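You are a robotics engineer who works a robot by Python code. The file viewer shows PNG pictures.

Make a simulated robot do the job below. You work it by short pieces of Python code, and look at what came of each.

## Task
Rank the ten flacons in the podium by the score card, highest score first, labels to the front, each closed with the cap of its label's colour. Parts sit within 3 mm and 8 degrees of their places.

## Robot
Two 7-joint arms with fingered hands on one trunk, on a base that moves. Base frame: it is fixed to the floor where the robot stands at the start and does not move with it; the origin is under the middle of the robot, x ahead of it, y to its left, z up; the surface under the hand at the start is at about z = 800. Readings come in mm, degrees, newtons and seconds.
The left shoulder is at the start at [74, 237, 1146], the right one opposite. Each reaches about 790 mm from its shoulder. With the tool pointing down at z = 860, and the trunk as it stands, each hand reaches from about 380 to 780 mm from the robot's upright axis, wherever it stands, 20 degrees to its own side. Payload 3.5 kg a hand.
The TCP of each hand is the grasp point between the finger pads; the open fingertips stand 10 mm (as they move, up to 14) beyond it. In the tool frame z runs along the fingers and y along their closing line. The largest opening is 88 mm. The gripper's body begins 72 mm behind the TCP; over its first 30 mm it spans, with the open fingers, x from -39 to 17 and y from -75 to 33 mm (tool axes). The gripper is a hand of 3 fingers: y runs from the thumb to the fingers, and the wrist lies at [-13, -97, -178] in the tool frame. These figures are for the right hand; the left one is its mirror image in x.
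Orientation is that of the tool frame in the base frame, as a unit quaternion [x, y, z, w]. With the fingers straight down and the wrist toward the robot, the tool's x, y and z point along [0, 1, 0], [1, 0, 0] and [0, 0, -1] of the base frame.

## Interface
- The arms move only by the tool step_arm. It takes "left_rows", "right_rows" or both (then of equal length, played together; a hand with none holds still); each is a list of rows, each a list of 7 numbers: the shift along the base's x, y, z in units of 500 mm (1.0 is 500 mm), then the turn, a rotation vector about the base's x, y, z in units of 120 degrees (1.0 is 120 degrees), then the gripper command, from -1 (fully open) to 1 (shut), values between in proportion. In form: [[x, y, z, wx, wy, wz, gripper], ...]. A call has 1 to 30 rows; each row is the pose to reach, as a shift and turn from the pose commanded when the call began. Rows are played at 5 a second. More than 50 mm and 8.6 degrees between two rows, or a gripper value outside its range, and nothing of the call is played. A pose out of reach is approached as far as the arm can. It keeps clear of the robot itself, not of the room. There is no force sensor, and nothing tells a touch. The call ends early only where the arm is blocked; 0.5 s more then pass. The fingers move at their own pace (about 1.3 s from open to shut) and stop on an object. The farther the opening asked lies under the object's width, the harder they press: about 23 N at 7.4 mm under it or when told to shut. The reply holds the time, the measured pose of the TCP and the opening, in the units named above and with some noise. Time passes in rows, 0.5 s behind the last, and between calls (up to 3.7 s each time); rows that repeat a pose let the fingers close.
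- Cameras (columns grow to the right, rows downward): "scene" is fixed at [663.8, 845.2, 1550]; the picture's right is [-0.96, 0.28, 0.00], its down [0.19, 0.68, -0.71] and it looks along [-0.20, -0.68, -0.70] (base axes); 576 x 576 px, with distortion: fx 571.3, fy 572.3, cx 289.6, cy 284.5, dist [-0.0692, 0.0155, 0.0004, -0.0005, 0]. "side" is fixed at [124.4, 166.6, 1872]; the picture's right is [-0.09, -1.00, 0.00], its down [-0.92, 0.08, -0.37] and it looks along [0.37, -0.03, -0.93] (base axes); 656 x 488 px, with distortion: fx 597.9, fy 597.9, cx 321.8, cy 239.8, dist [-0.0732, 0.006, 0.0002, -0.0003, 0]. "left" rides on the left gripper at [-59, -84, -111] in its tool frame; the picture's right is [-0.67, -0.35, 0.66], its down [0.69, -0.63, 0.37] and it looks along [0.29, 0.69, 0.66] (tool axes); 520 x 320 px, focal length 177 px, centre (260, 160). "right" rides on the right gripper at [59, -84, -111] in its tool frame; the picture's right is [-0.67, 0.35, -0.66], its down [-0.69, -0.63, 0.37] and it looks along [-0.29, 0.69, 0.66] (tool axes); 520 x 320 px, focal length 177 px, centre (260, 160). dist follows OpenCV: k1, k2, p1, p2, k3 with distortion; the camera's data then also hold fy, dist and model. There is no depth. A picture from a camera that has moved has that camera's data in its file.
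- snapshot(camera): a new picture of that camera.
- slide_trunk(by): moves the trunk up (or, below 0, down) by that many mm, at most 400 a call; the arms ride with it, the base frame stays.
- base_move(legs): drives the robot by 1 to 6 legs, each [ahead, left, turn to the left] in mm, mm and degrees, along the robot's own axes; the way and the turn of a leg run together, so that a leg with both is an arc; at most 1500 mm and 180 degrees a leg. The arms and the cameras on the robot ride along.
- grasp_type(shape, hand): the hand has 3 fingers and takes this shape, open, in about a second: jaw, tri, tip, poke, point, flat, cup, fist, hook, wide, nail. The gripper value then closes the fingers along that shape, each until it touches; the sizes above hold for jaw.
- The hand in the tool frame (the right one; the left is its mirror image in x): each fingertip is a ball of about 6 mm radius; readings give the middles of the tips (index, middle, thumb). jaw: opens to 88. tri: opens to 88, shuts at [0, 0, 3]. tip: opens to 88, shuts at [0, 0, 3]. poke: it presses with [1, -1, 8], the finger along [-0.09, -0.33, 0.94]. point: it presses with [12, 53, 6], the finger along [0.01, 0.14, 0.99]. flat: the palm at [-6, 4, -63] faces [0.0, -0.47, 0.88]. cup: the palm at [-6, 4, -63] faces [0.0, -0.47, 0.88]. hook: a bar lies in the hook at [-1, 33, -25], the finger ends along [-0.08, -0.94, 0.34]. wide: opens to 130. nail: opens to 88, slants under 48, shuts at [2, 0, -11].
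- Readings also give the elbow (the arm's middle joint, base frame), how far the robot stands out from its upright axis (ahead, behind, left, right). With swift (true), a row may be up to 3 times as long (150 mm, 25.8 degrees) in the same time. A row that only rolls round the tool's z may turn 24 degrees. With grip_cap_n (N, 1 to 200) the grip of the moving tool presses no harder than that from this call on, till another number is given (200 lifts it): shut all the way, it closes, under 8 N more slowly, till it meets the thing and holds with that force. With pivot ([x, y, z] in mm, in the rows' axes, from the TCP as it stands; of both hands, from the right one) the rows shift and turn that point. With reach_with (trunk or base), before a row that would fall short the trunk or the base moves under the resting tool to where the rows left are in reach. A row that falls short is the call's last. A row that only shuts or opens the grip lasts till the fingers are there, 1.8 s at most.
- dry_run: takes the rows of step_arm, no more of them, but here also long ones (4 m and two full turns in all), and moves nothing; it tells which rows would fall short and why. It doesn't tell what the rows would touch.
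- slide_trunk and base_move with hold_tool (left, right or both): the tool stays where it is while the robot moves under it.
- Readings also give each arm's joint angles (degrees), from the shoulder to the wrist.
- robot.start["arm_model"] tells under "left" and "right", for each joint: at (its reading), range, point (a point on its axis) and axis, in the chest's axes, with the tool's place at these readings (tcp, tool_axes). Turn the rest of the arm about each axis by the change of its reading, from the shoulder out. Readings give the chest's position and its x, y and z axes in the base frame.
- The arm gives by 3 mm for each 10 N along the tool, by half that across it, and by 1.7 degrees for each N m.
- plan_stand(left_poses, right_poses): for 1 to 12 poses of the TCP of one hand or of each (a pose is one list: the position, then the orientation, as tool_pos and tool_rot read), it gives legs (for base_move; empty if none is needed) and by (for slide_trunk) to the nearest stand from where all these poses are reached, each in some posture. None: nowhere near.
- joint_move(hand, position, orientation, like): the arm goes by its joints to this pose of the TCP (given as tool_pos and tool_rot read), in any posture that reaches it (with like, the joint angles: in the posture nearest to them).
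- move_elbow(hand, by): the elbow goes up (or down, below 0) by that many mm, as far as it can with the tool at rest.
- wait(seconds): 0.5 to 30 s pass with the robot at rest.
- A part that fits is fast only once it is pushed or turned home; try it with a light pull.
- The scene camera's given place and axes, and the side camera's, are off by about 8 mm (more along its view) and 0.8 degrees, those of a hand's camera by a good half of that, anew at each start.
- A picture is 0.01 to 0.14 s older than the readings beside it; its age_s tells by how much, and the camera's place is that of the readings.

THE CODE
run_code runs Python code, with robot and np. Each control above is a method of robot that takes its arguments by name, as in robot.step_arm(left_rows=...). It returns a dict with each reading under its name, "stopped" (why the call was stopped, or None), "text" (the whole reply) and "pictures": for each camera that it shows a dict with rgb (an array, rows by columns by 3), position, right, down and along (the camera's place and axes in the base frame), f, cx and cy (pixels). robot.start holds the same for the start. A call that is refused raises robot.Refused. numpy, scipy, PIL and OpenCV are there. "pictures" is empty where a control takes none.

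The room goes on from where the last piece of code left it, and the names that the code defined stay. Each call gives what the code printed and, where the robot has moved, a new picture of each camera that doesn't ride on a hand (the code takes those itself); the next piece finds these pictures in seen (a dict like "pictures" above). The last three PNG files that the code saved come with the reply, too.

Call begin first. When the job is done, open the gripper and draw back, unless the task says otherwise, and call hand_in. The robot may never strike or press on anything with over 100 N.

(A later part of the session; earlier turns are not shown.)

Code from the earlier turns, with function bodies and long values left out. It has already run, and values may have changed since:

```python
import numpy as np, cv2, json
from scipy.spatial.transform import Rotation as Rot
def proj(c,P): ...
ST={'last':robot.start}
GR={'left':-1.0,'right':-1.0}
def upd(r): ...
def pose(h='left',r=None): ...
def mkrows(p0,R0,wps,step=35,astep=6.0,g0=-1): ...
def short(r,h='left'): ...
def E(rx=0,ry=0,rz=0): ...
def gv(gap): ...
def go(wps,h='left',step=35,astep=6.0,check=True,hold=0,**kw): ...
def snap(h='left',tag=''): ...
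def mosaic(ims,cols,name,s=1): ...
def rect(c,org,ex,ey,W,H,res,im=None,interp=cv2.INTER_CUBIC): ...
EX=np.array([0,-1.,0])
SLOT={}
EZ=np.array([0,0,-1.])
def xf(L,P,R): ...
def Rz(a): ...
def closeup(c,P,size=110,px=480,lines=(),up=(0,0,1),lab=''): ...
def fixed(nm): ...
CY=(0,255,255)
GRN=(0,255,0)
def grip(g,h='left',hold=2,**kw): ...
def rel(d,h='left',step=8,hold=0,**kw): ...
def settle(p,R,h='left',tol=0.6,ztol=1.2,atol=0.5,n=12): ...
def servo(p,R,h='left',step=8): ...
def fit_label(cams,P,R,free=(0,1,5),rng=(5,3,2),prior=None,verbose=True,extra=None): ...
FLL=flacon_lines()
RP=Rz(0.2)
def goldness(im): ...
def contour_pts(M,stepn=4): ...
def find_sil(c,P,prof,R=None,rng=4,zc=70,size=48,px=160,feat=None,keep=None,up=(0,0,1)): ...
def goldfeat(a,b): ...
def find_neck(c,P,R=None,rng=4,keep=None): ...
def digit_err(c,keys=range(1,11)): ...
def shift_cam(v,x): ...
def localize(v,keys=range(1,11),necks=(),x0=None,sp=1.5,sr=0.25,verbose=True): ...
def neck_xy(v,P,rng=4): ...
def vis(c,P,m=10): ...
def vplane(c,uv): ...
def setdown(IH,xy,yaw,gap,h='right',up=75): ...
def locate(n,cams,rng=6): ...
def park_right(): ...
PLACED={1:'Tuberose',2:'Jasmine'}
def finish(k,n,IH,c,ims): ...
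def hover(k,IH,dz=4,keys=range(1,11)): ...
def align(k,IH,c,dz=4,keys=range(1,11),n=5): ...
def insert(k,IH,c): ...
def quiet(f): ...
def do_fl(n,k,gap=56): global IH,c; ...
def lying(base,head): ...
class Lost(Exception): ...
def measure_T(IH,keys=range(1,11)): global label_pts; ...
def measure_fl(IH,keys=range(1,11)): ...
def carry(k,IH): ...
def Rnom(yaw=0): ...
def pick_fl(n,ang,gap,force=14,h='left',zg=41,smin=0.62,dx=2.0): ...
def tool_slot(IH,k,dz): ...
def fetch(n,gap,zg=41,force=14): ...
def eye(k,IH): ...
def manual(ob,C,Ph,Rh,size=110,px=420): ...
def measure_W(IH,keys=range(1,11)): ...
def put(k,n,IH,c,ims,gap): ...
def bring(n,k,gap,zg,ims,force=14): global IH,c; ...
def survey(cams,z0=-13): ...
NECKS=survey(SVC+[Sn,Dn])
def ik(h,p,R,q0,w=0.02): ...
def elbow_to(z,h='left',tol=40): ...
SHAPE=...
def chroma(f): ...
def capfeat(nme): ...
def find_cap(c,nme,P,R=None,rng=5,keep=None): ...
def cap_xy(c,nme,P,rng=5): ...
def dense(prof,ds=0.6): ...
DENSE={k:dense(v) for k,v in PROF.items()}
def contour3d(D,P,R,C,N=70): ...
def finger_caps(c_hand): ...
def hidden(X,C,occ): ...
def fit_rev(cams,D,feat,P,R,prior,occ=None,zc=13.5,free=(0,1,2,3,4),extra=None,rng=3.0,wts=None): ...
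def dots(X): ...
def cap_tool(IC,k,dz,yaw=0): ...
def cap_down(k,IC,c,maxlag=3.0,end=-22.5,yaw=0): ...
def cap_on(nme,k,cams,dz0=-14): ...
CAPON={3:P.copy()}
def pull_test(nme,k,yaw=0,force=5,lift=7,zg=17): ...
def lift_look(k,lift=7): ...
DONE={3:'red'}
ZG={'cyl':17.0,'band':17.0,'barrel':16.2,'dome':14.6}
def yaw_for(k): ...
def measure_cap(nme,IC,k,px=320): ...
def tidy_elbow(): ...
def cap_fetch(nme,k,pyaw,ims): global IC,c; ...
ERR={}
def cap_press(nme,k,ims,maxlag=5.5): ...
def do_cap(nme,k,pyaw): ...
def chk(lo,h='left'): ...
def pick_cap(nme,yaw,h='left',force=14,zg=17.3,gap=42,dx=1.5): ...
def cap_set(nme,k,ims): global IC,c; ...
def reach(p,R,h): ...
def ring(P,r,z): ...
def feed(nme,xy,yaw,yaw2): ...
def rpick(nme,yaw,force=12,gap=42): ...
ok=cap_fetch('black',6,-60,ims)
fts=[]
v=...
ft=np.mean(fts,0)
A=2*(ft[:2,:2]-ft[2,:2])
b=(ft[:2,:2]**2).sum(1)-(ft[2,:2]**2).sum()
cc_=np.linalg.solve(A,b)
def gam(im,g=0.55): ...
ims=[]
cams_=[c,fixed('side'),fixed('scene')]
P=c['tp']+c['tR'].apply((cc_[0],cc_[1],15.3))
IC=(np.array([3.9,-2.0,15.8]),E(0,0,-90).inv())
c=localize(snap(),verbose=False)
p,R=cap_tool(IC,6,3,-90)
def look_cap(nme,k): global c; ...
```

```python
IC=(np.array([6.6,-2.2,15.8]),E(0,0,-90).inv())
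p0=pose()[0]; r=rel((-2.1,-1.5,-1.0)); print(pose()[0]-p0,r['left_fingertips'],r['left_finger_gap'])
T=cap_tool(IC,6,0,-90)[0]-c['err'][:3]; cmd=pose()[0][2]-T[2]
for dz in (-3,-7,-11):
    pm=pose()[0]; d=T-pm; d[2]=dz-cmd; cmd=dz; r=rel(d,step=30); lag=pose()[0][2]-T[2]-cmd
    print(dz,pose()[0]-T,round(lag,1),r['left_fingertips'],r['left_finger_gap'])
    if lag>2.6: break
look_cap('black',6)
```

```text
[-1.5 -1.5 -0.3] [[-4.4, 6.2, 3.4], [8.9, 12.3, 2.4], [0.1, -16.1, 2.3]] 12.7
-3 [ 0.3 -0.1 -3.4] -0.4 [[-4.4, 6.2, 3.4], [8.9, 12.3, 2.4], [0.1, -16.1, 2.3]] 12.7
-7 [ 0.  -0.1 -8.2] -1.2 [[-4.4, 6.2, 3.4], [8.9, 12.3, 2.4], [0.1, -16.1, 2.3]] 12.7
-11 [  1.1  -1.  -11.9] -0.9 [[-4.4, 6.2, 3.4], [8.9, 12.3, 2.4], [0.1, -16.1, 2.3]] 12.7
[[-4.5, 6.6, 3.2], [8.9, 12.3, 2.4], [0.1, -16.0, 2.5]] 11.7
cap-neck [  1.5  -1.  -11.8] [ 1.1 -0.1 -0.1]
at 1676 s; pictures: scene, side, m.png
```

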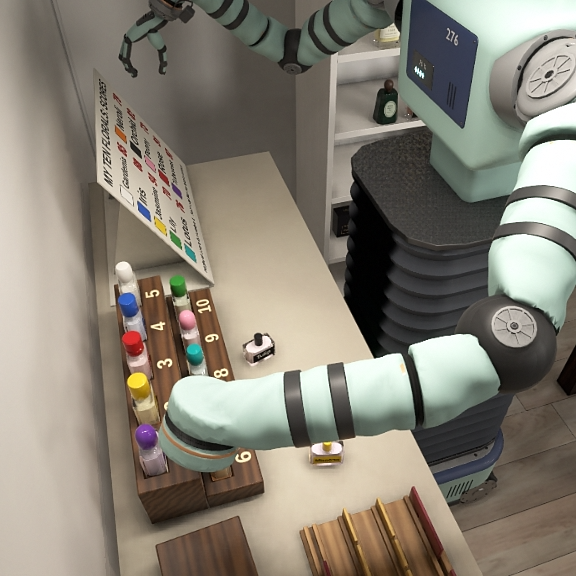

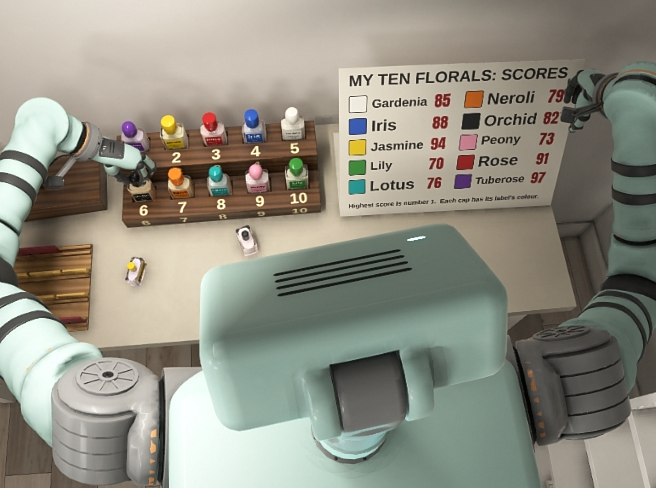

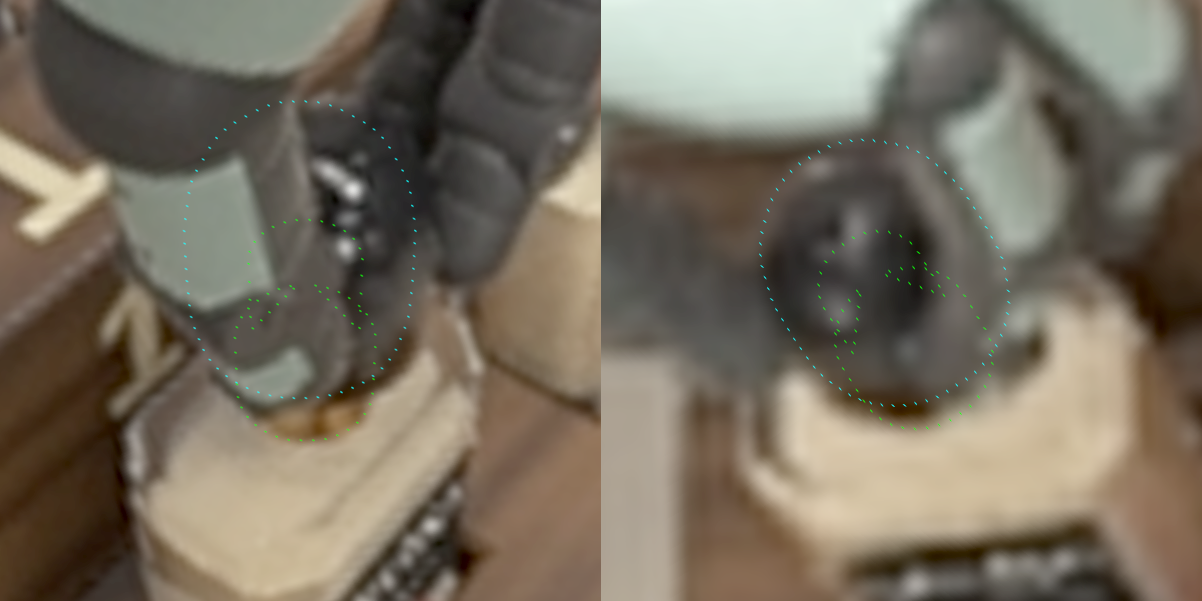

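```python
r=rel((0,0.5,-2.5)); print(pose()[0]-T)
grip(gv(40),hold=1); p,R=pose(); servo(p+(3,0,38),E(0,0,-90),step=13)
va=snap(); cs=[localize(va,verbose=False),fixed('side')]
P=NECKS[6]+(0,0,79-20.5); ims=[]
for cc in cs:
    X,Nn=contour3d(DENSE['dome'],P,Rot.identity(),cc['position'])
    ims.append(gam(closeup(cc,P+(0,0,3),70,600,lines=[(dots(P+X),CY)],up=(1,0,0) if cc['rgb'].shape[0]==488 else (0,0,1)),0.65))
mosaic(ims,2,'m.png'); cap_on('black',6,cs,-20); print(cs[0]['err'])
```

```text
[  1.3  -0.1 -13.1]
black 6 rim [ -0.1   0.1 -23. ] tilt [-1.4 -1.4] [1.1399999856948853, 1.3200000524520874]
[ 1.4 -0.7  0.6 -0.1 -0.1  0. ]
at 1680 s; pictures: scene, side, m.png
```

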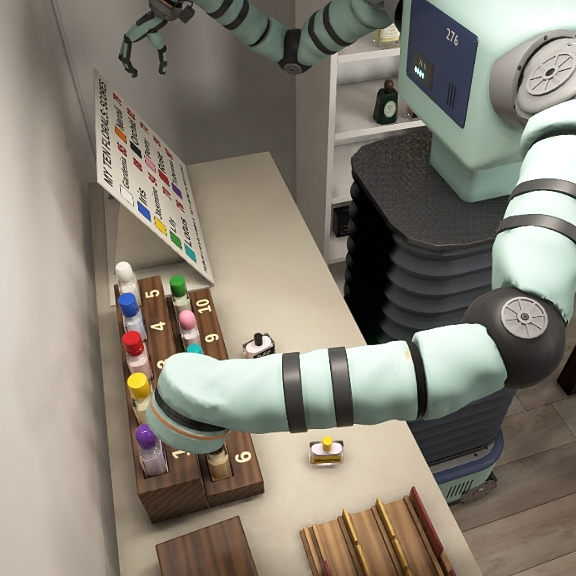

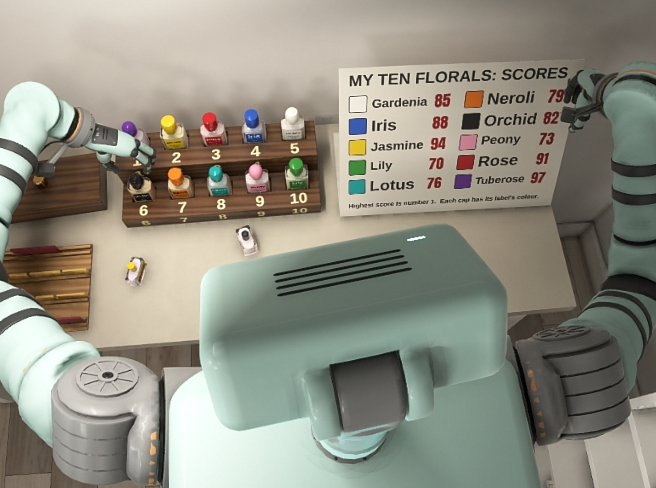

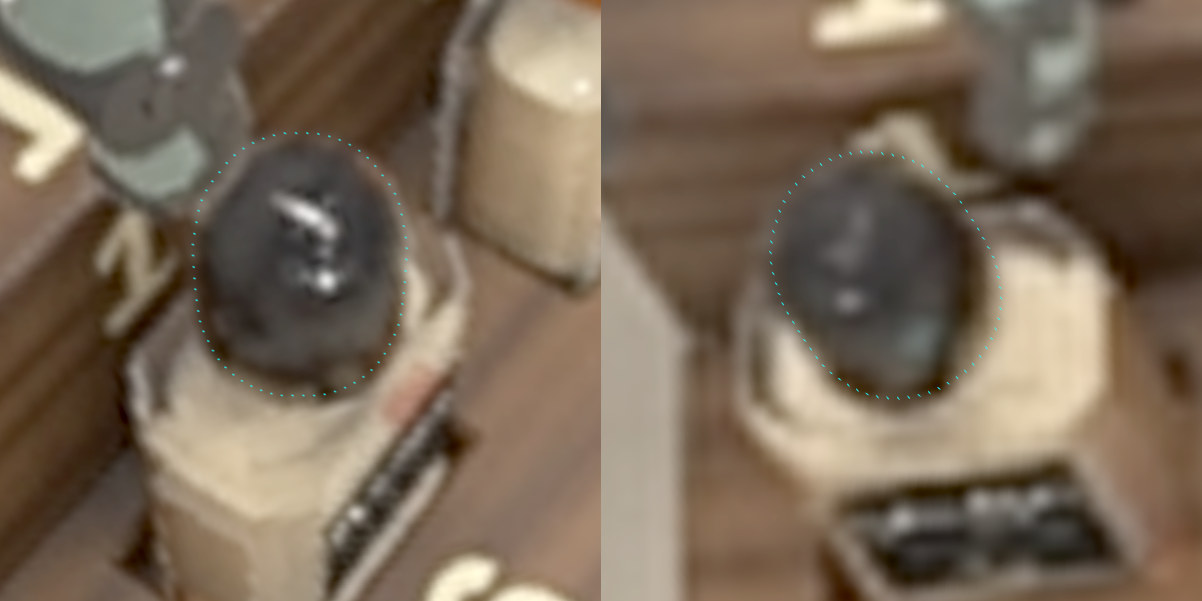

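```python
CAPON[6]=NECKS[6]+(0,0,79-20.7); ERR[6]=np.array([1.4,-0.5,0.4])
ims=[]
try:
    if cap_press('black',6,ims): DONE[6]='black'
finally:
    print(DONE); mosaic([gam(cv2.resize(i,(450,450)),0.75) for i in ims],2,'m.png')
```

```text
regrip 14.8 [[-4.4, 11.0, 3.1], [8.3, 13.5, 2.5], [-0.2, -14.6, 1.6]]
 press [(-2, -0.2), (-4, -0.2), (-6, -1.5), (-8, -1.8)]
 pull: hand rose 4.4, label rose 2.8 (sideways 4.0, match 0.79), gap 14.4
{3: 'red', 4: 'blue', 1: 'purple', 5: 'white', 8: 'teal', 7: 'orange', 10: 'green', 9: 'pink', 2: 'yellow', 6: 'black'}
at 1702 s; pictures: scene, side, m.png
```

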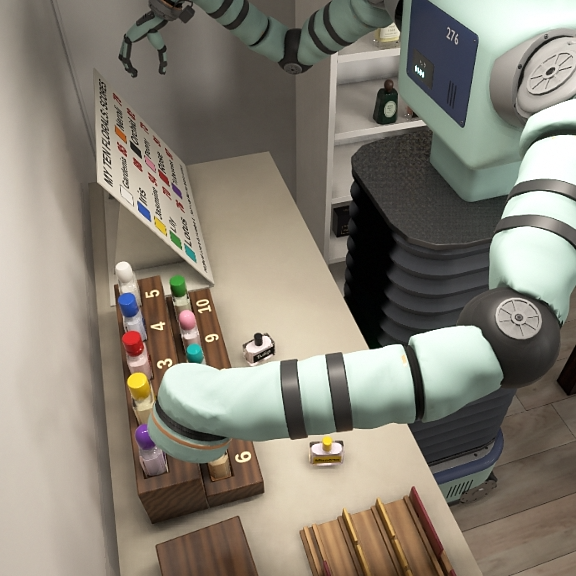

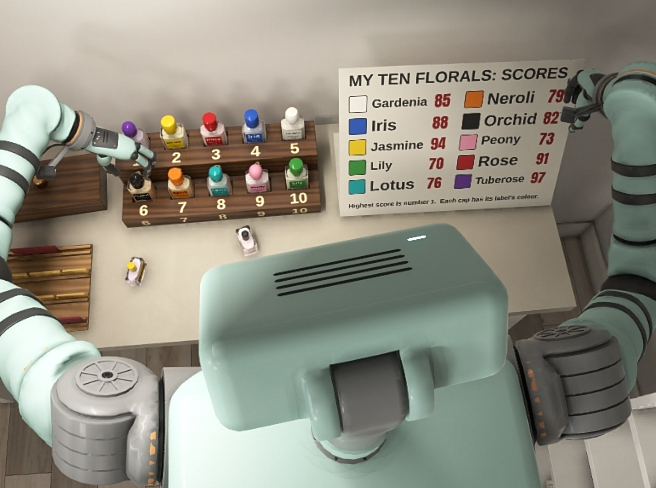

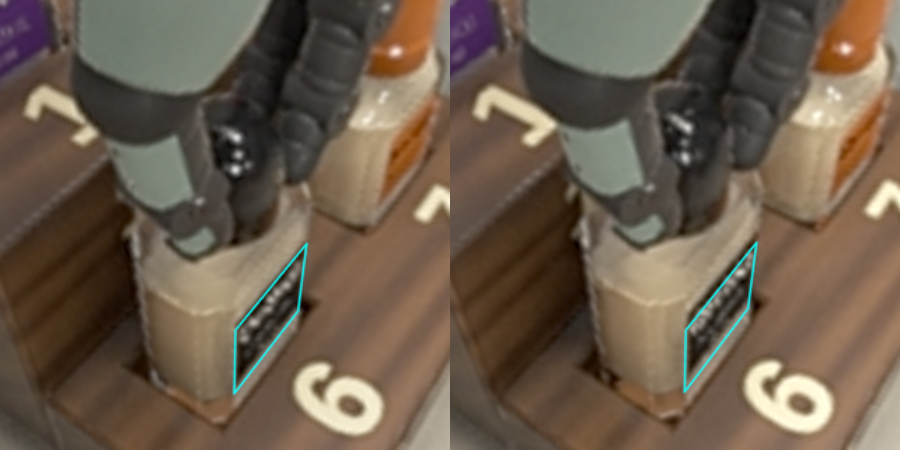

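```python
print(SLOT, PLACED, FLL, RP.as_matrix().round(2))
```

```text
{1: array([735.7, 455.7, 891. ]), 6: array([658.2, 455.6, 837. ]), 2: array([736. , 382.1, 891. ]), 7: array([658.5, 382.1, 837. ]), 3: array([736.3, 308.6, 891. ]), 8: array([658.7, 308.5, 837. ]), 4: array([736.6, 235.1, 891. ]), 9: array([659., 235., 837.]), 5: array([736.9, 161.5, 891. ]), 10: array([659.3, 161.4, 837. ])} {1: 'Tuberose', 2: 'Jasmine', 3: 'Rose', 4: 'Iris', 5: 'Gardenia', 6: 'Orchid', 7: 'Neroli', 8: 'Lotus', 9: 'Peony', 10: 'Lily'} [array([[-13. , -20.2,   0. ],
       [-13. ,  20.2,   0. ],
       [ 13. ,  20.2,   0. ],
       [ 13. , -20.2,   0. ],
       [-13. , -20.2,   0. ]]), array([[-13. , -20.2,  56. ],
       [-13. ,  20.2,  56. ],
       [ 13. ,  20.2,  56. ],
       [ 13. , -20.2,  56. ],
       [-13. , -20.2,  56. ]]), array([[-13. , -20.2,   0. ],
       [-13. , -20.2,  56. ]]), array([[-13. ,  20.2,   0. ],
       [-13. ,  20.2,  56. ]]), array([[ 13. , -20.2,   0. ],
       [ 13. , -20.2,  56. ]]), array([[13. , 20.2,  0. ],
       [13. , 20.2, 56. ]]), array([[-13.3, -15. ,  15.2],
       [-13.3,  15. ,  15.2],
       [-13.3,  15. ,  43. ],
       [-13.3, -15. ,  43. ],
       [-13.3, -15. ,  15.2]]), array([[ 6. ,  0. , 79. ],
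       [ 5.9,  1.2, 79. ],
       [ 5.5,  2.3, 79. ],
       [ 5. ,  3.3, 79. ],
       [ 4.2,  4.2, 79. ],
       [ 3.3,  5. , 79. ],
       [ 2.3,  5.5, 79. ],
       [ 1.2,  5.9, 79. ],
       [ 0. ,  6. , 79. ],
       [-1.2,  5.9, 79. ],
       [-2.3,  5.5, 79. ],
       [-3.3,  5. , 79. ],
       [-4.2,  4.2, 79. ],
       [-5. ,  3.3, 79. ],
       [-5.5,  2.3, 79. ],
       [-5.9,  1.2, 79. ],
       [-6. ,  0. , 79. ],
       [-5.9, -1.2, 79. ],
       [-5.5, -2.3, 79. ],
       [-5. , -3.3, 79. ],
       [-4.2, -4.2, 79. ],
       [-3.3, -5. , 79. ],
       [-2.3, -5.5, 79. ],
       [-1.2, -5.9, 79. ],
       [-0. , -6. , 79. ],
       [ 1.2, -5.9, 79. ],
       [ 2.3, -5.5, 79. ],
       [ 3.3, -5. , 79. ],
       [ 4.2, -4.2, 79. ],
       [ 5. , -3.3, 79. ],
       [ 5.5, -2.3, 79. ],
       [ 5.9, -1.2, 79. ],
       [ 6. , -0. , 79. ]])] [[ 1. -0.  0.]
 [ 0.  1.  0.]
 [ 0.  0.  1.]]
at 1702 s; pictures: none, as the robot has not moved
```

```python
p0,R0=pose()
go([((645,p0[1],960),R0,None,15),((590,p0[1],975),E(0,0,-70),None,25)]); tidy_elbow(); print(short(ST['last'],'left'))
def dr(wps,h='left'):
    p0,R0=pose(h); rows=mkrows(p0,R0,[(np.array(p,float),R,GR[h]) for p,R in wps],60,12)
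    t=robot.dry_run(**{h+'_rows':rows})['text']; return 'every row is in reach' in t,t
for pit in (-30,-45):
  for yw in (-20,-40):
    R=E(0,pit,yw); print(pit,yw,R.apply([0,0,1]).round(2),'cam',R.apply([-59,-84,-111]).round(0),'wrist',R.apply([13,-97,-178]).round(0),[dr([((600,450,960),R),((610,y,935),R)])[0] for y in (500,420,340,260,180,120)])
```

```text
t=1704.1 p=[590.9 456.8 973.9] rot=[ -0.2  -0.2 -69.9] gap=39.1 elbow=[ 298.9  652.  1195.8] stopped=None
-30 -20 [ 0.5 -0.2 -0.9] cam [-141.  -12.   54.] wrist [-158.   71.  106.] [True, True, True, True, True, True]
-30 -40 [ 0.4 -0.3 -0.9] cam [-136.   37.   54.] wrist [-124.  121.  106.] [True, True, True, True, True, True]
-45 -20 [ 0.7 -0.2 -0.7] cam [-150.   -8.   19.] wrist [-178.   79.   57.] [True, True, True, True, True, True]
-45 -40 [ 0.5 -0.5 -0.7] cam [-144.   43.   19.] wrist [-141.  135.   57.] [True, True, True, True, True, True]
at 1704 s; pictures: scene, side
```

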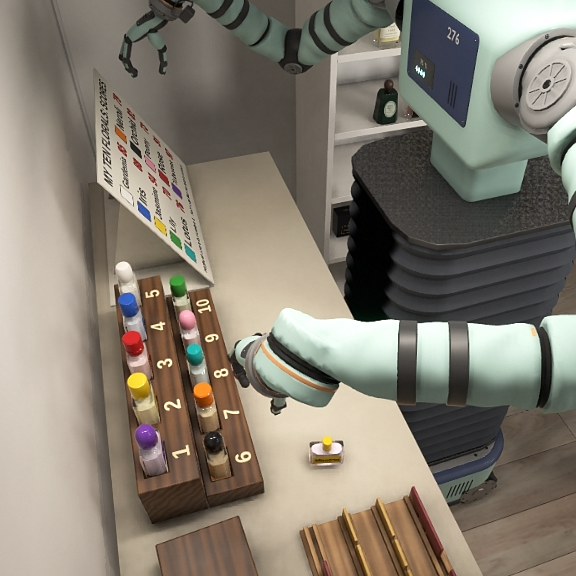

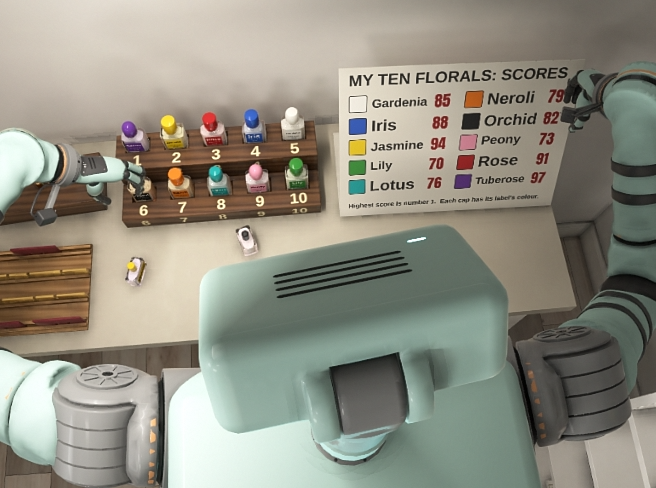

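```python
Rs=E(0,-50,-32); print(Rs.apply([-59,-84,-111]),Rs.apply([13,-97,-178]))
print([dr([((620,480,985),Rs),((660,y,962),Rs)])[0] for y in (520,450,380,305,230,160)])
r=go([((625,500,990),Rs,gv(16))],step=25); print(short(r,'left'))
VS=[]
for y in (520,450,380,305,230,170):
    r=go([((660,y,962),Rs)],step=20); upd(robot.wait(seconds=0.5)); VS.append(snap()); print(short(r,'left'))
    if r['left_elbow'][2]<1000 or r['left_elbow'][2]>1230: elbow_to(1100)
mosaic([v['rgb'] for v in VS],2,'m.png')
```

```text
[-149.2   23.6    7. ] [-161.6  116.3   40.1]
[True, True, True, True, True, True]
t=1706.8 p=[623.6 499.  992.2] rot=[-14.1 -48.5 -29.8] gap=14.8 elbow=[ 174.9  604.8 1049.8] stopped=None
t=1707.9 p=[659.6 519.7 963.3] rot=[-13.6 -48.7 -29.6] gap=14.8 elbow=[ 212.2  587.4 1033.8] stopped=None
t=1710.2 p=[661.5 450.4 960.5] rot=[-13.8 -49.1 -30. ] gap=14.8 elbow=[ 211.6  578.  1022.2] stopped=None
t=1712.4 p=[660.9 380.3 962.7] rot=[-14.1 -48.4 -29.6] gap=14.8 elbow=[ 224.8  581.1 1028.9] stopped=None
t=1714.7 p=[659.7 302.4 961.4] rot=[-14.  -48.9 -30.3] gap=14.8 elbow=[ 275.   592.5 1053.7] stopped=None
t=1717.0 p=[660.6 231.1 960.7] rot=[-13.7 -48.8 -29.8] gap=14.8 elbow=[ 316.1  563.5 1049.9] stopped=None
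t=1719.7 p=[658.5 169.8 960.3] rot=[-14.  -48.5 -29.9] gap=14.8 elbow=[ 344.7  526.7 1036.1] stopped=None
at 1721 s; pictures: scene, side, m.png
```

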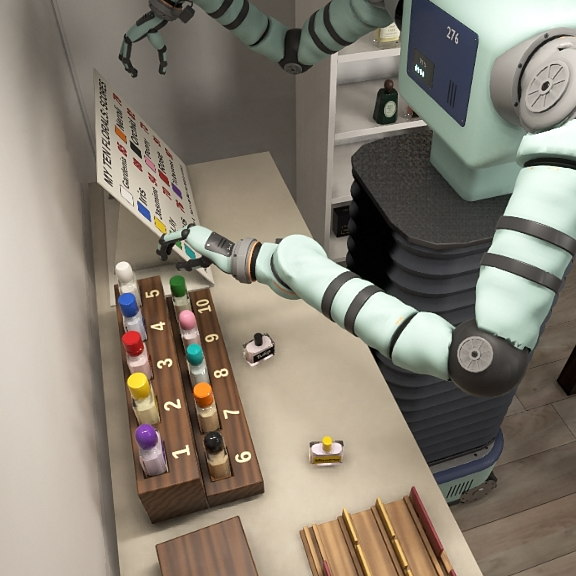

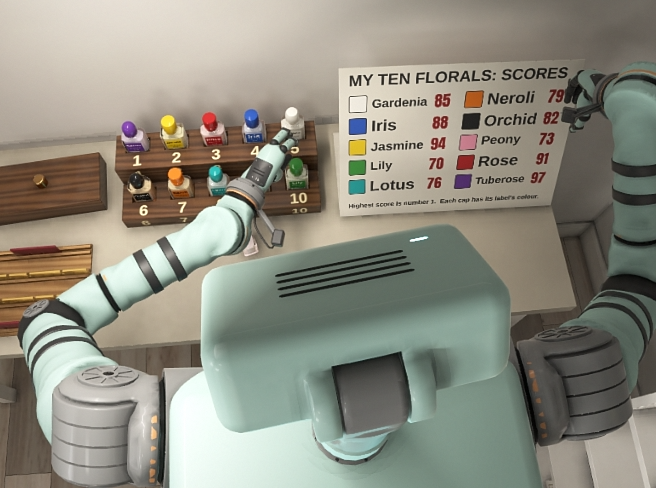

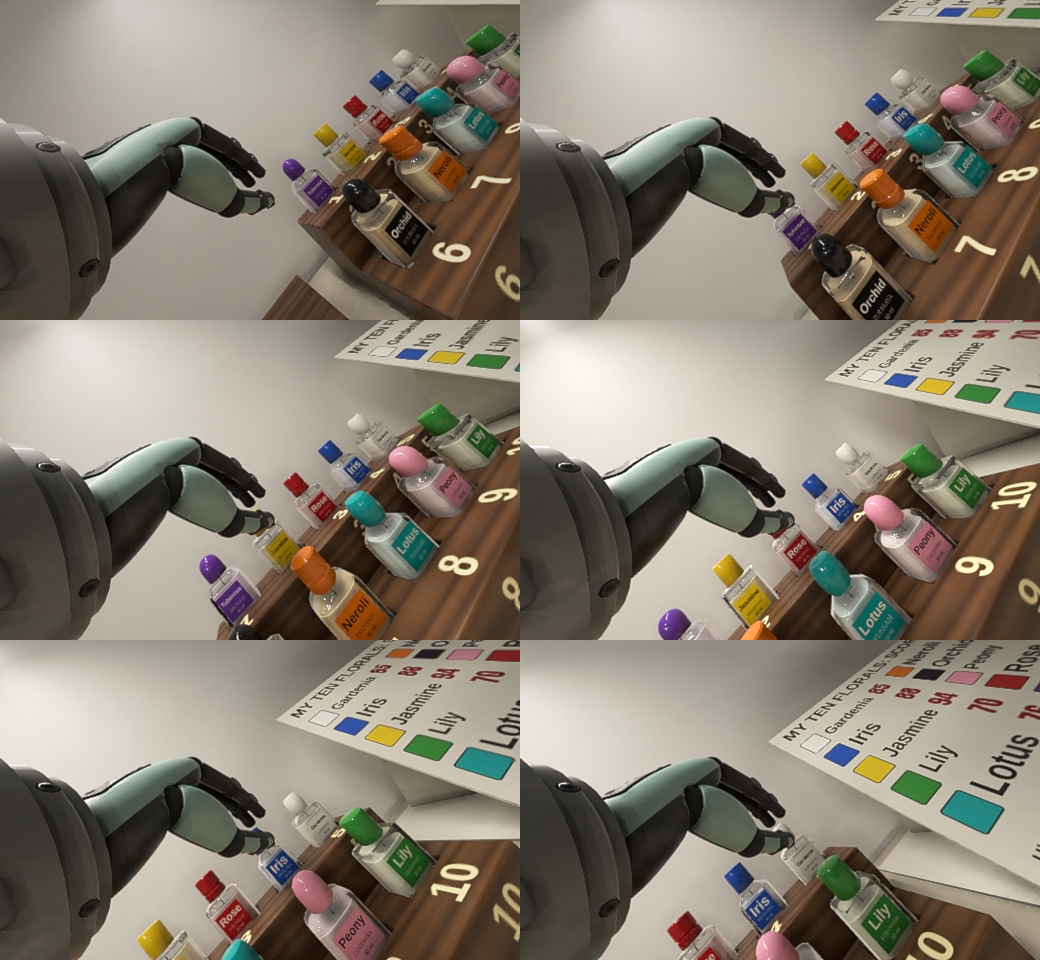

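```python
CS=[localize(v,keys=range(6,11)) for v in VS]
r=go([((600,230,1000),Rs)],step=25); r=go([((580,560,1040),E(0,-20,-35))],step=35); print(short(r,'left'))
SCn=fixed('scene'); SDn=fixed('side')
def occl(c,P):
    # hidden by the hand in the hand camera?
    uv=proj(c,P)[0]; return c['rgb'].shape[0]==320 and uv[0]<290 and 100<uv[1]<235
def final(CS,fx,keys=range(1,11),show=True):
    ims=[]; res={}
    for k in keys:
        nme=DONE[k]; P0=NECKS[k].copy()
        lc=[c for c in CS if all(vis(c,P0+(-13,y,z)) and not occl(c,P0+(-13,y,z)) for y in (-15,15) for z in (15,43)) and (P0[0]-c['position'][0])>0.6*abs(P0[1]-c['position'][1])]
        P,R,n_=fit_label(lc,P0,RP,free=(0,1,2,3,5),rng=(2.5,1.5),prior=[2,2,2,3,5],verbose=False)
        cc=[c for c in CS if all(vis(c,P0+(0,y,z),2) and not occl(c,P0+(0,y,z)) for y in (-13,13) for z in (57,87)) and np.linalg.norm(c['position']-P0)<330]+fx
        Pc,Rc,sc,X=fit_rev(cc,DENSE[SHAPE[nme]],capfeat(nme),P0+(0,0,79-20),Rot.identity(),[3,3,5,3,3],None,rng=1)
        print(k,PLACED[k],nme,'| label',(P-SLOT[k]).round(1),'rot',(R*RP.inv()).as_rotvec(degrees=True).round(1),len(lc),'| cap rim',(Pc-SLOT[k]).round(1),'over base %.1f'%(Pc[2]-P[2]),'tilt',Rc.as_rotvec(degrees=True)[:2].round(1),len(cc),round(float(sc.mean()),2))
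        res[k]=(P,R,Pc,Rc)
        b=min([c for c in cc if c['rgb'].shape[0]==320 and any(c is l for l in lc)] or cc,key=lambda c:np.linalg.norm(c['position']-P0))
        ims.append(closeup(b,P0+(0,0,48),95,300))
    if show: mosaic(ims,5,'m.png')
    return res
RES=final(CS,[SCn,SDn])
```

```text
loc n 1 err [0.9 0.  0.8] [-0.02, -0.03, 0.02] res 0.02
loc n 1 err [1.3 0.2 1. ] [-0.02, -0.04, 0.03] res 0.02
loc n 1 err [ 0.8 -0.7  1.9] [-0.09, -0.02, 0.04] res 0.04
loc n 1 err [1.3 0.4 0.7] [-0.0, -0.05, 0.03] res 0.02
loc n 1 err [ 1.1  1.8 -0. ] [0.07, -0.06, 0.01] res 0.05
loc n 0 err [0. 0. 0.] [0.0, 0.0, 0.0] res None
t=1725.2 p=[ 579.6  560.4 1044.4] rot=[ -6.2 -19.4 -34.5] gap=14.8 elbow=[ 183.9  677.4 1246.4] stopped=None
1 Tuberose purple | label [ -0.8   1.8 -13.3] rot [0.3 0.  0.4] 2 | cap rim [ 0.8  1.1 45.1] over base 58.4 tilt [ 1.  -0.4] 2 0.94
2 Jasmine yellow | label [  1.3   1.1 -13.7] rot [0.7 0.  3.6] 3 | cap rim [-0.4  1.2 45.2] over base 58.9 tilt [-1.1  0.3] 3 0.92
3 Rose red | label [ -0.5   1.  -12.9] rot [-0.5 -0.  -0.1] 4 | cap rim [ 0.4  1.3 44.3] over base 57.1 tilt [ 0.6 -0.2] 4 1.06
4 Iris blue | label [ -1.4  -1.3 -13.1] rot [-0.8 -0.  -1.7] 5 | cap rim [ 0.6 -0.5 45.2] over base 58.3 tilt [ 0.7 -0.1] 3 1.02
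5 Gardenia white | label [ -3.6  -0.1 -12.3] rot [-5.1 -0.  -9.1] 5 | cap rim [ 1.7  1.8 46.7] over base 58.9 tilt [ 2.3 -5.8] 3 1.03
6 Orchid black | label [  1.6  -0.3 -13.7] rot [0.4 0.  1. ] 1 | cap rim [ 2.  -0.2 43.9] over base 57.6 tilt [ 0.4 -0.4] 3 1.34
7 Neroli orange | label [  0.1  -0.7 -12.9] rot [-0.1 -0.  -2.5] 2 | cap rim [ 0.9 -0.2 43.9] over base 56.8 tilt [1.8 2.8] 4 0.75
8 Lotus teal | label [ -1.5   1.2 -12.5] rot [ 0.1  0.  -0.6] 3 | cap rim [-0.4 -0.2 45.1] over base 57.6 tilt [-0.9  0.4] 5 1.01
9 Peony pink | label [ -1.6   0.7 -12.6] rot [ 0.3  0.  -0.6] 3 | cap rim [-0.9  0.9 47.4] over base 60.1 tilt [-1.6 -1.5] 5 0.69
10 Lily green | label [ -0.2  -0.2 -12.3] rot [-0.4 -0.  -0.8] 3 | cap rim [ 1.5 -0.2 44.8] over base 57.2 tilt [2.3 0.4] 5 0.93
at 1725 s; pictures: scene, side, m.png
```

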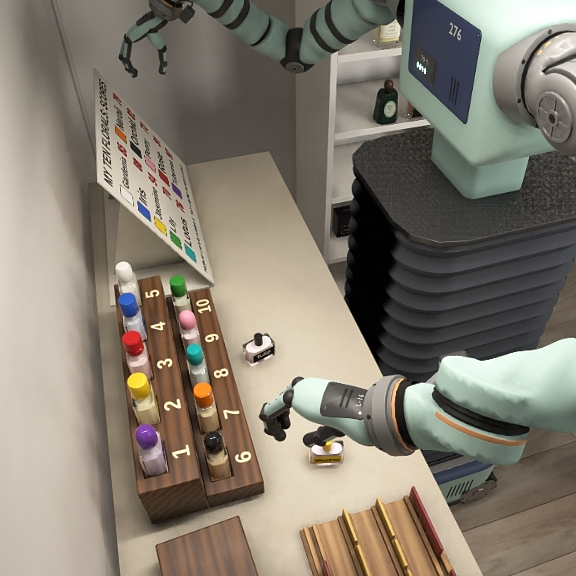

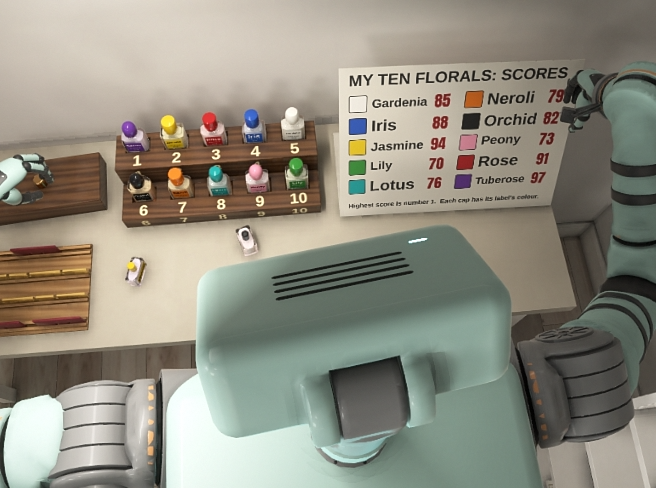

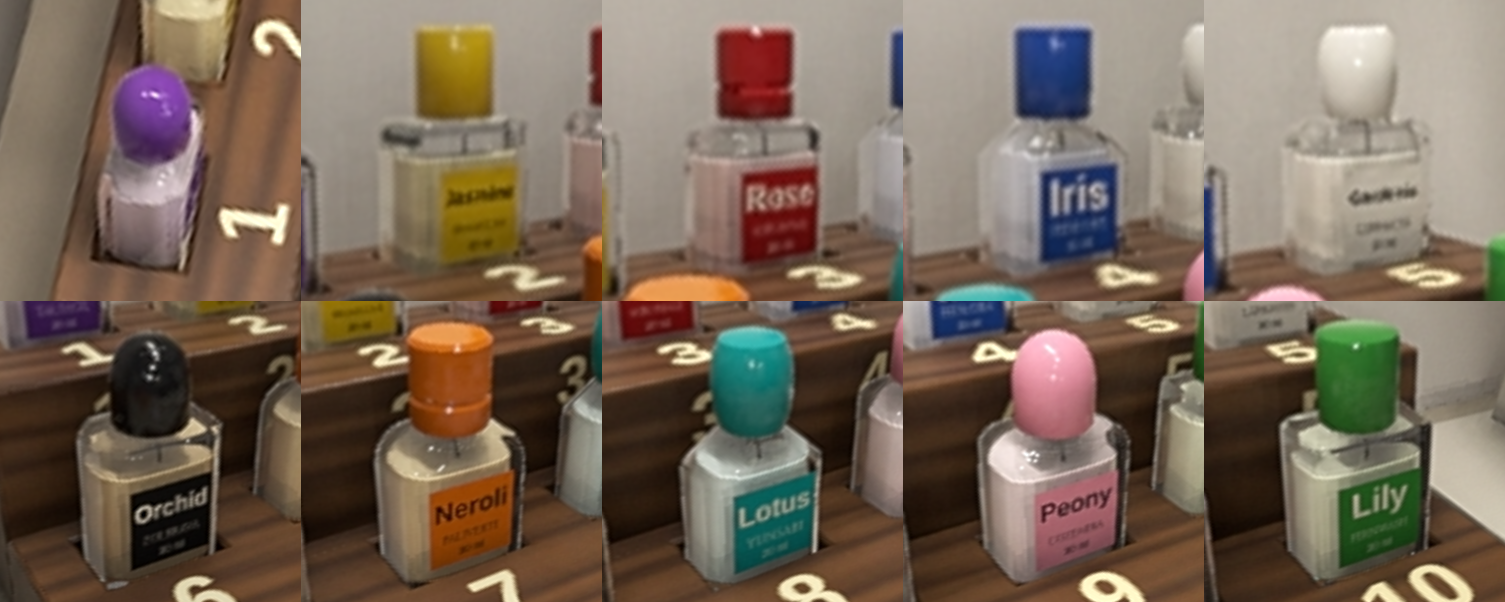

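```python
tidy_elbow()
r=go([((600,330,1020),E(0,0,-20),gv(40))]); tidy_elbow(); print(short(r,'left'))
VG=[]
for p,R in [((700,290,1000),E(0,0,0)),((720,215,992),E(0,0,0)),((715,150,992),E(0,0,10))]:
    r=go([(np.array(p,float),R)],step=22); upd(robot.wait(seconds=0.5)); VG.append(snap()); print(short(r,'left'))
CG=[localize(v) for v in VG]
P0=NECKS[5]
ims=[closeup(c,P0+(0,0,40),100,450,lines=[(xf(FLL[6:7],P0,RP),CY)]) for c in CG]
ims+=[cv2.resize(rect(c,P0+(-13.3,0,30),EX,EZ,44,44,0.2)[0],(450,450)) for c in CG]
mosaic(ims,3,'m.png'); print(EX,EZ)
```

```text
t=1728.9 p=[ 600.7  329.8 1017.2] rot=[  0.2   0.2 -20.1] gap=37.7 elbow=[ 349.4  601.4 1129.8] stopped=None
t=1730.5 p=[700.1 292.5 999.4] rot=[ 0.2 -0.2 -0.2] gap=37.9 elbow=[ 417.9  522.2 1118.3] stopped=None
t=1732.9 p=[720.9 214.7 991.6] rot=[-0.2  0.2  0.1] gap=37.9 elbow=[ 447.3  452.5 1112.4] stopped=None
t=1735.0 p=[714.6 153.2 991.8] rot=[ 0.2 -0.1 10.2] gap=37.9 elbow=[ 461.1  382.8 1117.2] stopped=None
loc n 6 err [ 1.8 -0.1  0.8] [0.1, -0.09, -0.02] res 0.38
loc n 4 err [-0.1 -0.2  1. ] [-0.04, 0.11, -0.06] res 0.33
loc n 5 err [ 0.2 -0.1  1.2] [-0.15, 0.06, 0.12] res 0.39
[ 0. -1.  0.] [ 0.  0. -1.]
at 1736 s; pictures: scene, side, m.png
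```

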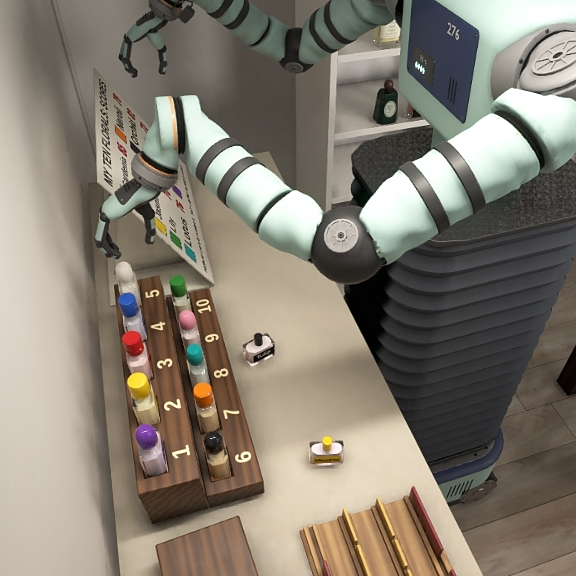

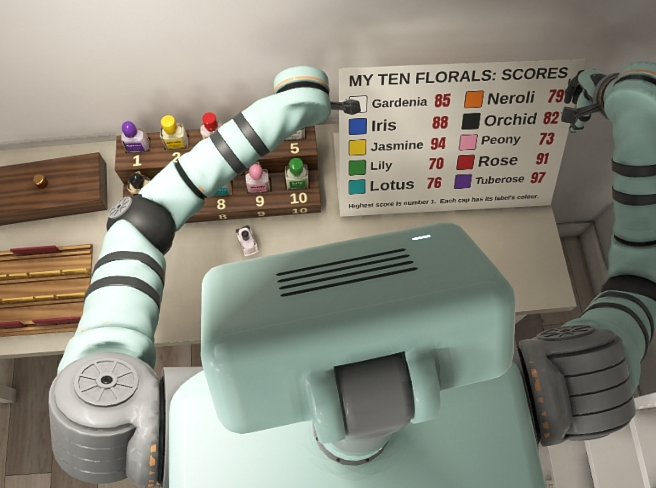

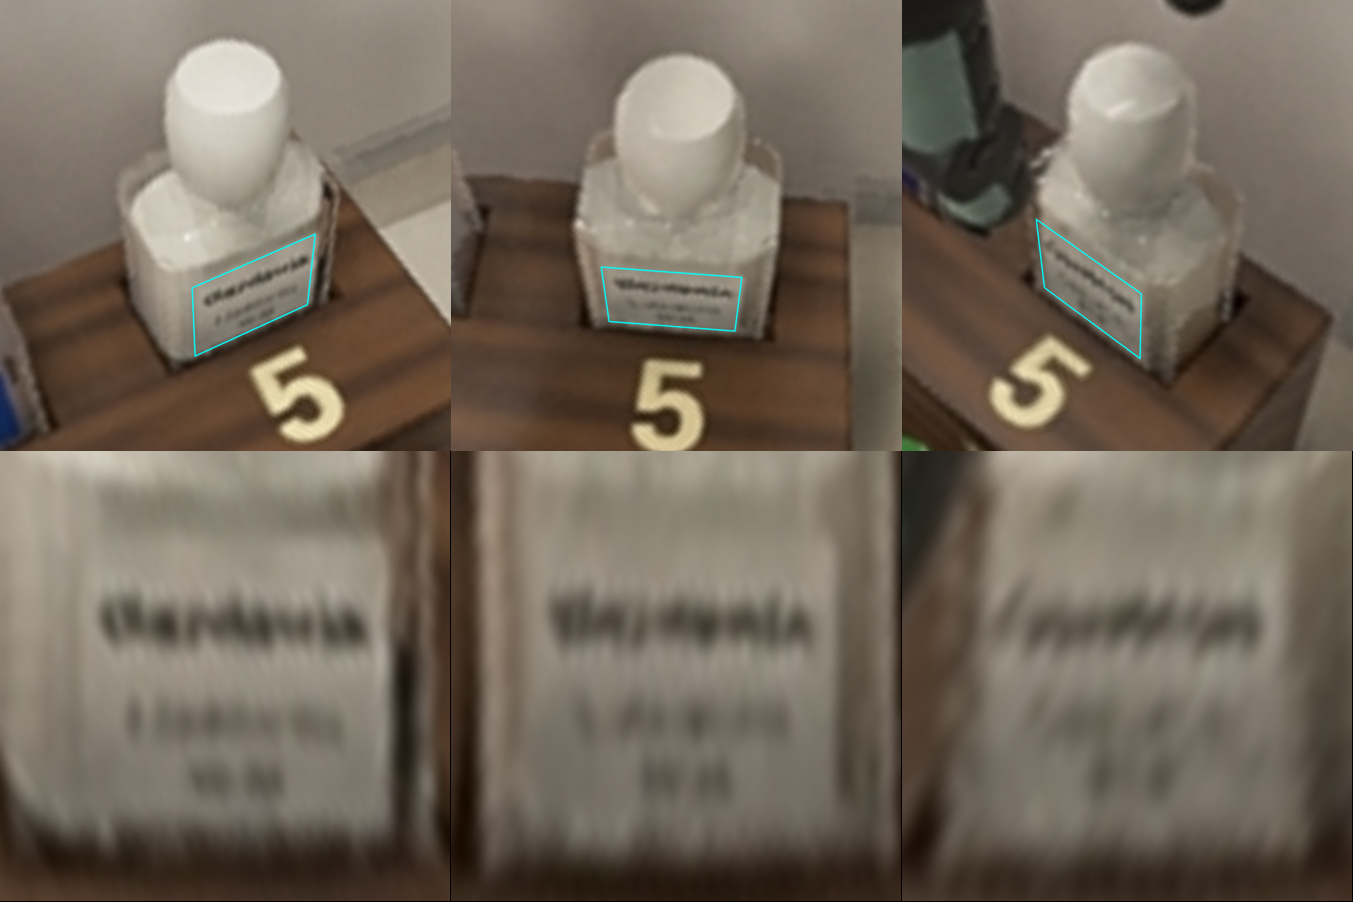

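```python
def pull2(k,lift=9,force=6):
    nme=DONE[k]; y=yaw_for(k); R=E(0,0,y); P=NECKS[k]+(0,0,79-20.7); P[:2]=(P[:2]+SLOT[k][:2])/2
    p=P+(0,0,ZG[SHAPE[nme]])-R.apply((1.2,-0.8,0))
    go([(p+(0,0,40),R,gv(40),20)]); settle(p+(0,0,34),R,tol=1.2,ztol=2.5)
    c=localize(snap(),verbose=False); p=p-0.7*c['err'][:3]
    servo(p+(0,0,1),R,step=11); settle(p,R,tol=0.6,ztol=1.0)
    grip(1,grip_cap_n=force,hold=1)
    for i in range(4):
        if ST['last']['left_finger_gap']>22: upd(robot.wait(seconds=0.5))
    v0=snap(); p0=pose()[0]; F0=fixed('scene' if k<=5 else 'side'); print(k,nme,'gap',ST['last']['left_finger_gap'],ST['last']['left_fingertips'])
    rel((0,0,lift/2),step=5); rel((0,0,lift/2),step=5); v1=snap(); d=pose()[0]-p0; F1=fixed('scene' if k<=5 else 'side'); g=ST['last']['left_finger_gap']
    c0=localize(v0,verbose=False); c1=localize(v1,verbose=False)
    L=[(xf(FLL[6:7],NECKS[k],RP),CY)]
    ims=[closeup(cc,NECKS[k]+(0,0,52),105,360,lines=L) for cc in (c0,c1)]+[closeup(cc,NECKS[k]+(0,0,52),105,360,lines=L,up=(0,0,1) if k<=5 else (1,0,0)) for cc in (F0,F1)]
    print(' hand moved',d,'gap',g)
    rel((-d[0],-d[1],-d[2]/2),step=5); d=pose()[0]-p0; rel((-d[0],-d[1],-d[2]-0.5),step=6); print(' back',pose()[0]-p0)
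    grip(gv(40),hold=1); q,Rq=pose(); servo(q+(0,0,40),Rq,step=13)
    return ims
ims=pull2(5); mosaic(ims,4,'m.png')
```

```text
5 white gap 16.8 [[-4.0, 13.1, 3.9], [8.5, 13.1, 3.0], [-0.4, -19.3, 3.0]]
 hand moved [-0.2  0.  10.1] gap 16.8
 back [ 1.4  1.6 -0.2]
at 1753 s; pictures: scene, side, m.png
```

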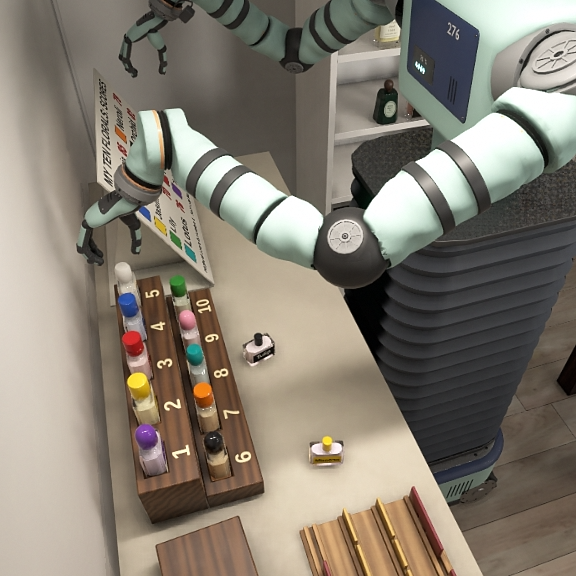

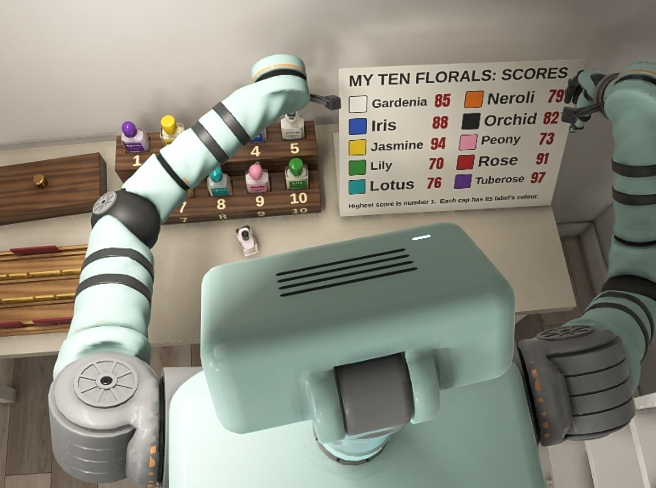

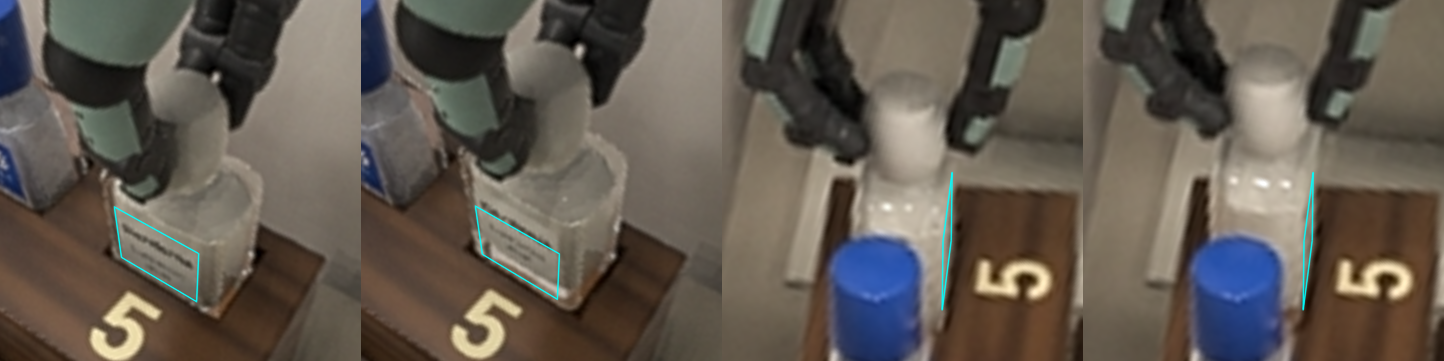

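```python
p0,R0=pose()
go([(p0+(0,0,14),R0,None,14),((660,215,1010),E(0,0,-30),None,25)]); go([((650,235,985),E(0,0,-90),None,25)]); tidy_elbow(); print(short(ST['last'],'left'))
ims=pull2(9)
rel((0,0,12),step=12)
ims+=pull2(8); mosaic(ims,4,'m.png')
```

```text
t=1757.9 p=[650.5 237.3 985.2] rot=[ -0.4  -0.4 -89.8] gap=39.4 elbow=[ 428.8  503.7 1123.4] stopped=None
9 pink gap 16.2 [[-4.7, 11.4, 2.5], [9.5, 11.8, 2.2], [-0.6, -17.1, 2.4]]
 hand moved [ 0.9 -0.2  7.5] gap 15.8
 back [ 0.5 -1.   0.1]
8 teal gap 17.3 [[-4.3, 13.8, 3.1], [9.0, 12.4, 2.8], [1.6, -19.8, 2.7]]
 hand moved [-1.5  0.4  8.5] gap 17.3
 back [-1.1 -1.1  0.2]
at 1799 s; pictures: scene, side, m.png
```

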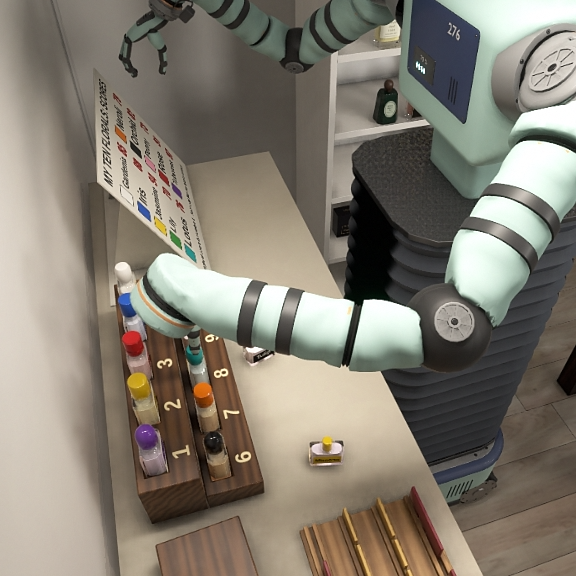

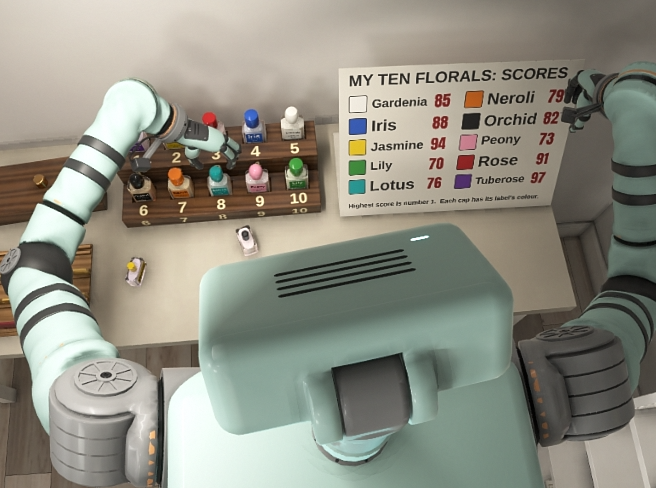

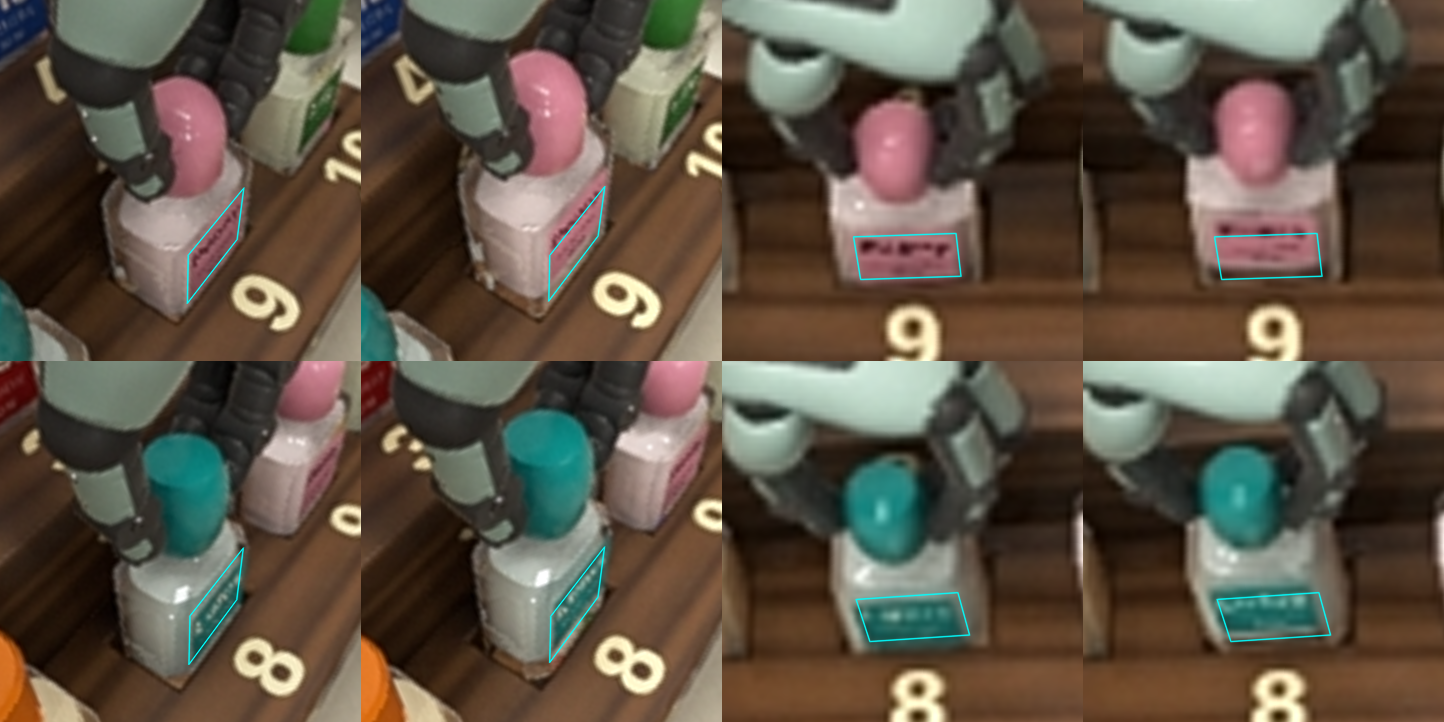

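```python
rel((0,0,12),step=12)
ims=pull2(7)
rel((0,0,12),step=12); tidy_elbow()
ims+=[gam(i,0.8) for i in pull2(6)]; mosaic(ims,4,'m.png')
```

```text
7 orange gap 14.9 [[-4.8, 11.0, 3.7], [9.7, 12.9, 3.8], [-0.2, -18.7, 2.6]]
 hand moved [0.  0.8 9.5] gap 14.5
 back [ 1.6 -0.2  0.1]
6 black gap 14.1 [[-4.8, 12.1, 4.5], [9.0, 13.3, 2.8], [0.0, -17.5, 3.1]]
 hand moved [ 0.6 -1.   7.5] gap 14.9
 back [-1.4 -1.1 -0.1]
at 1838 s; pictures: scene, side, m.png
```

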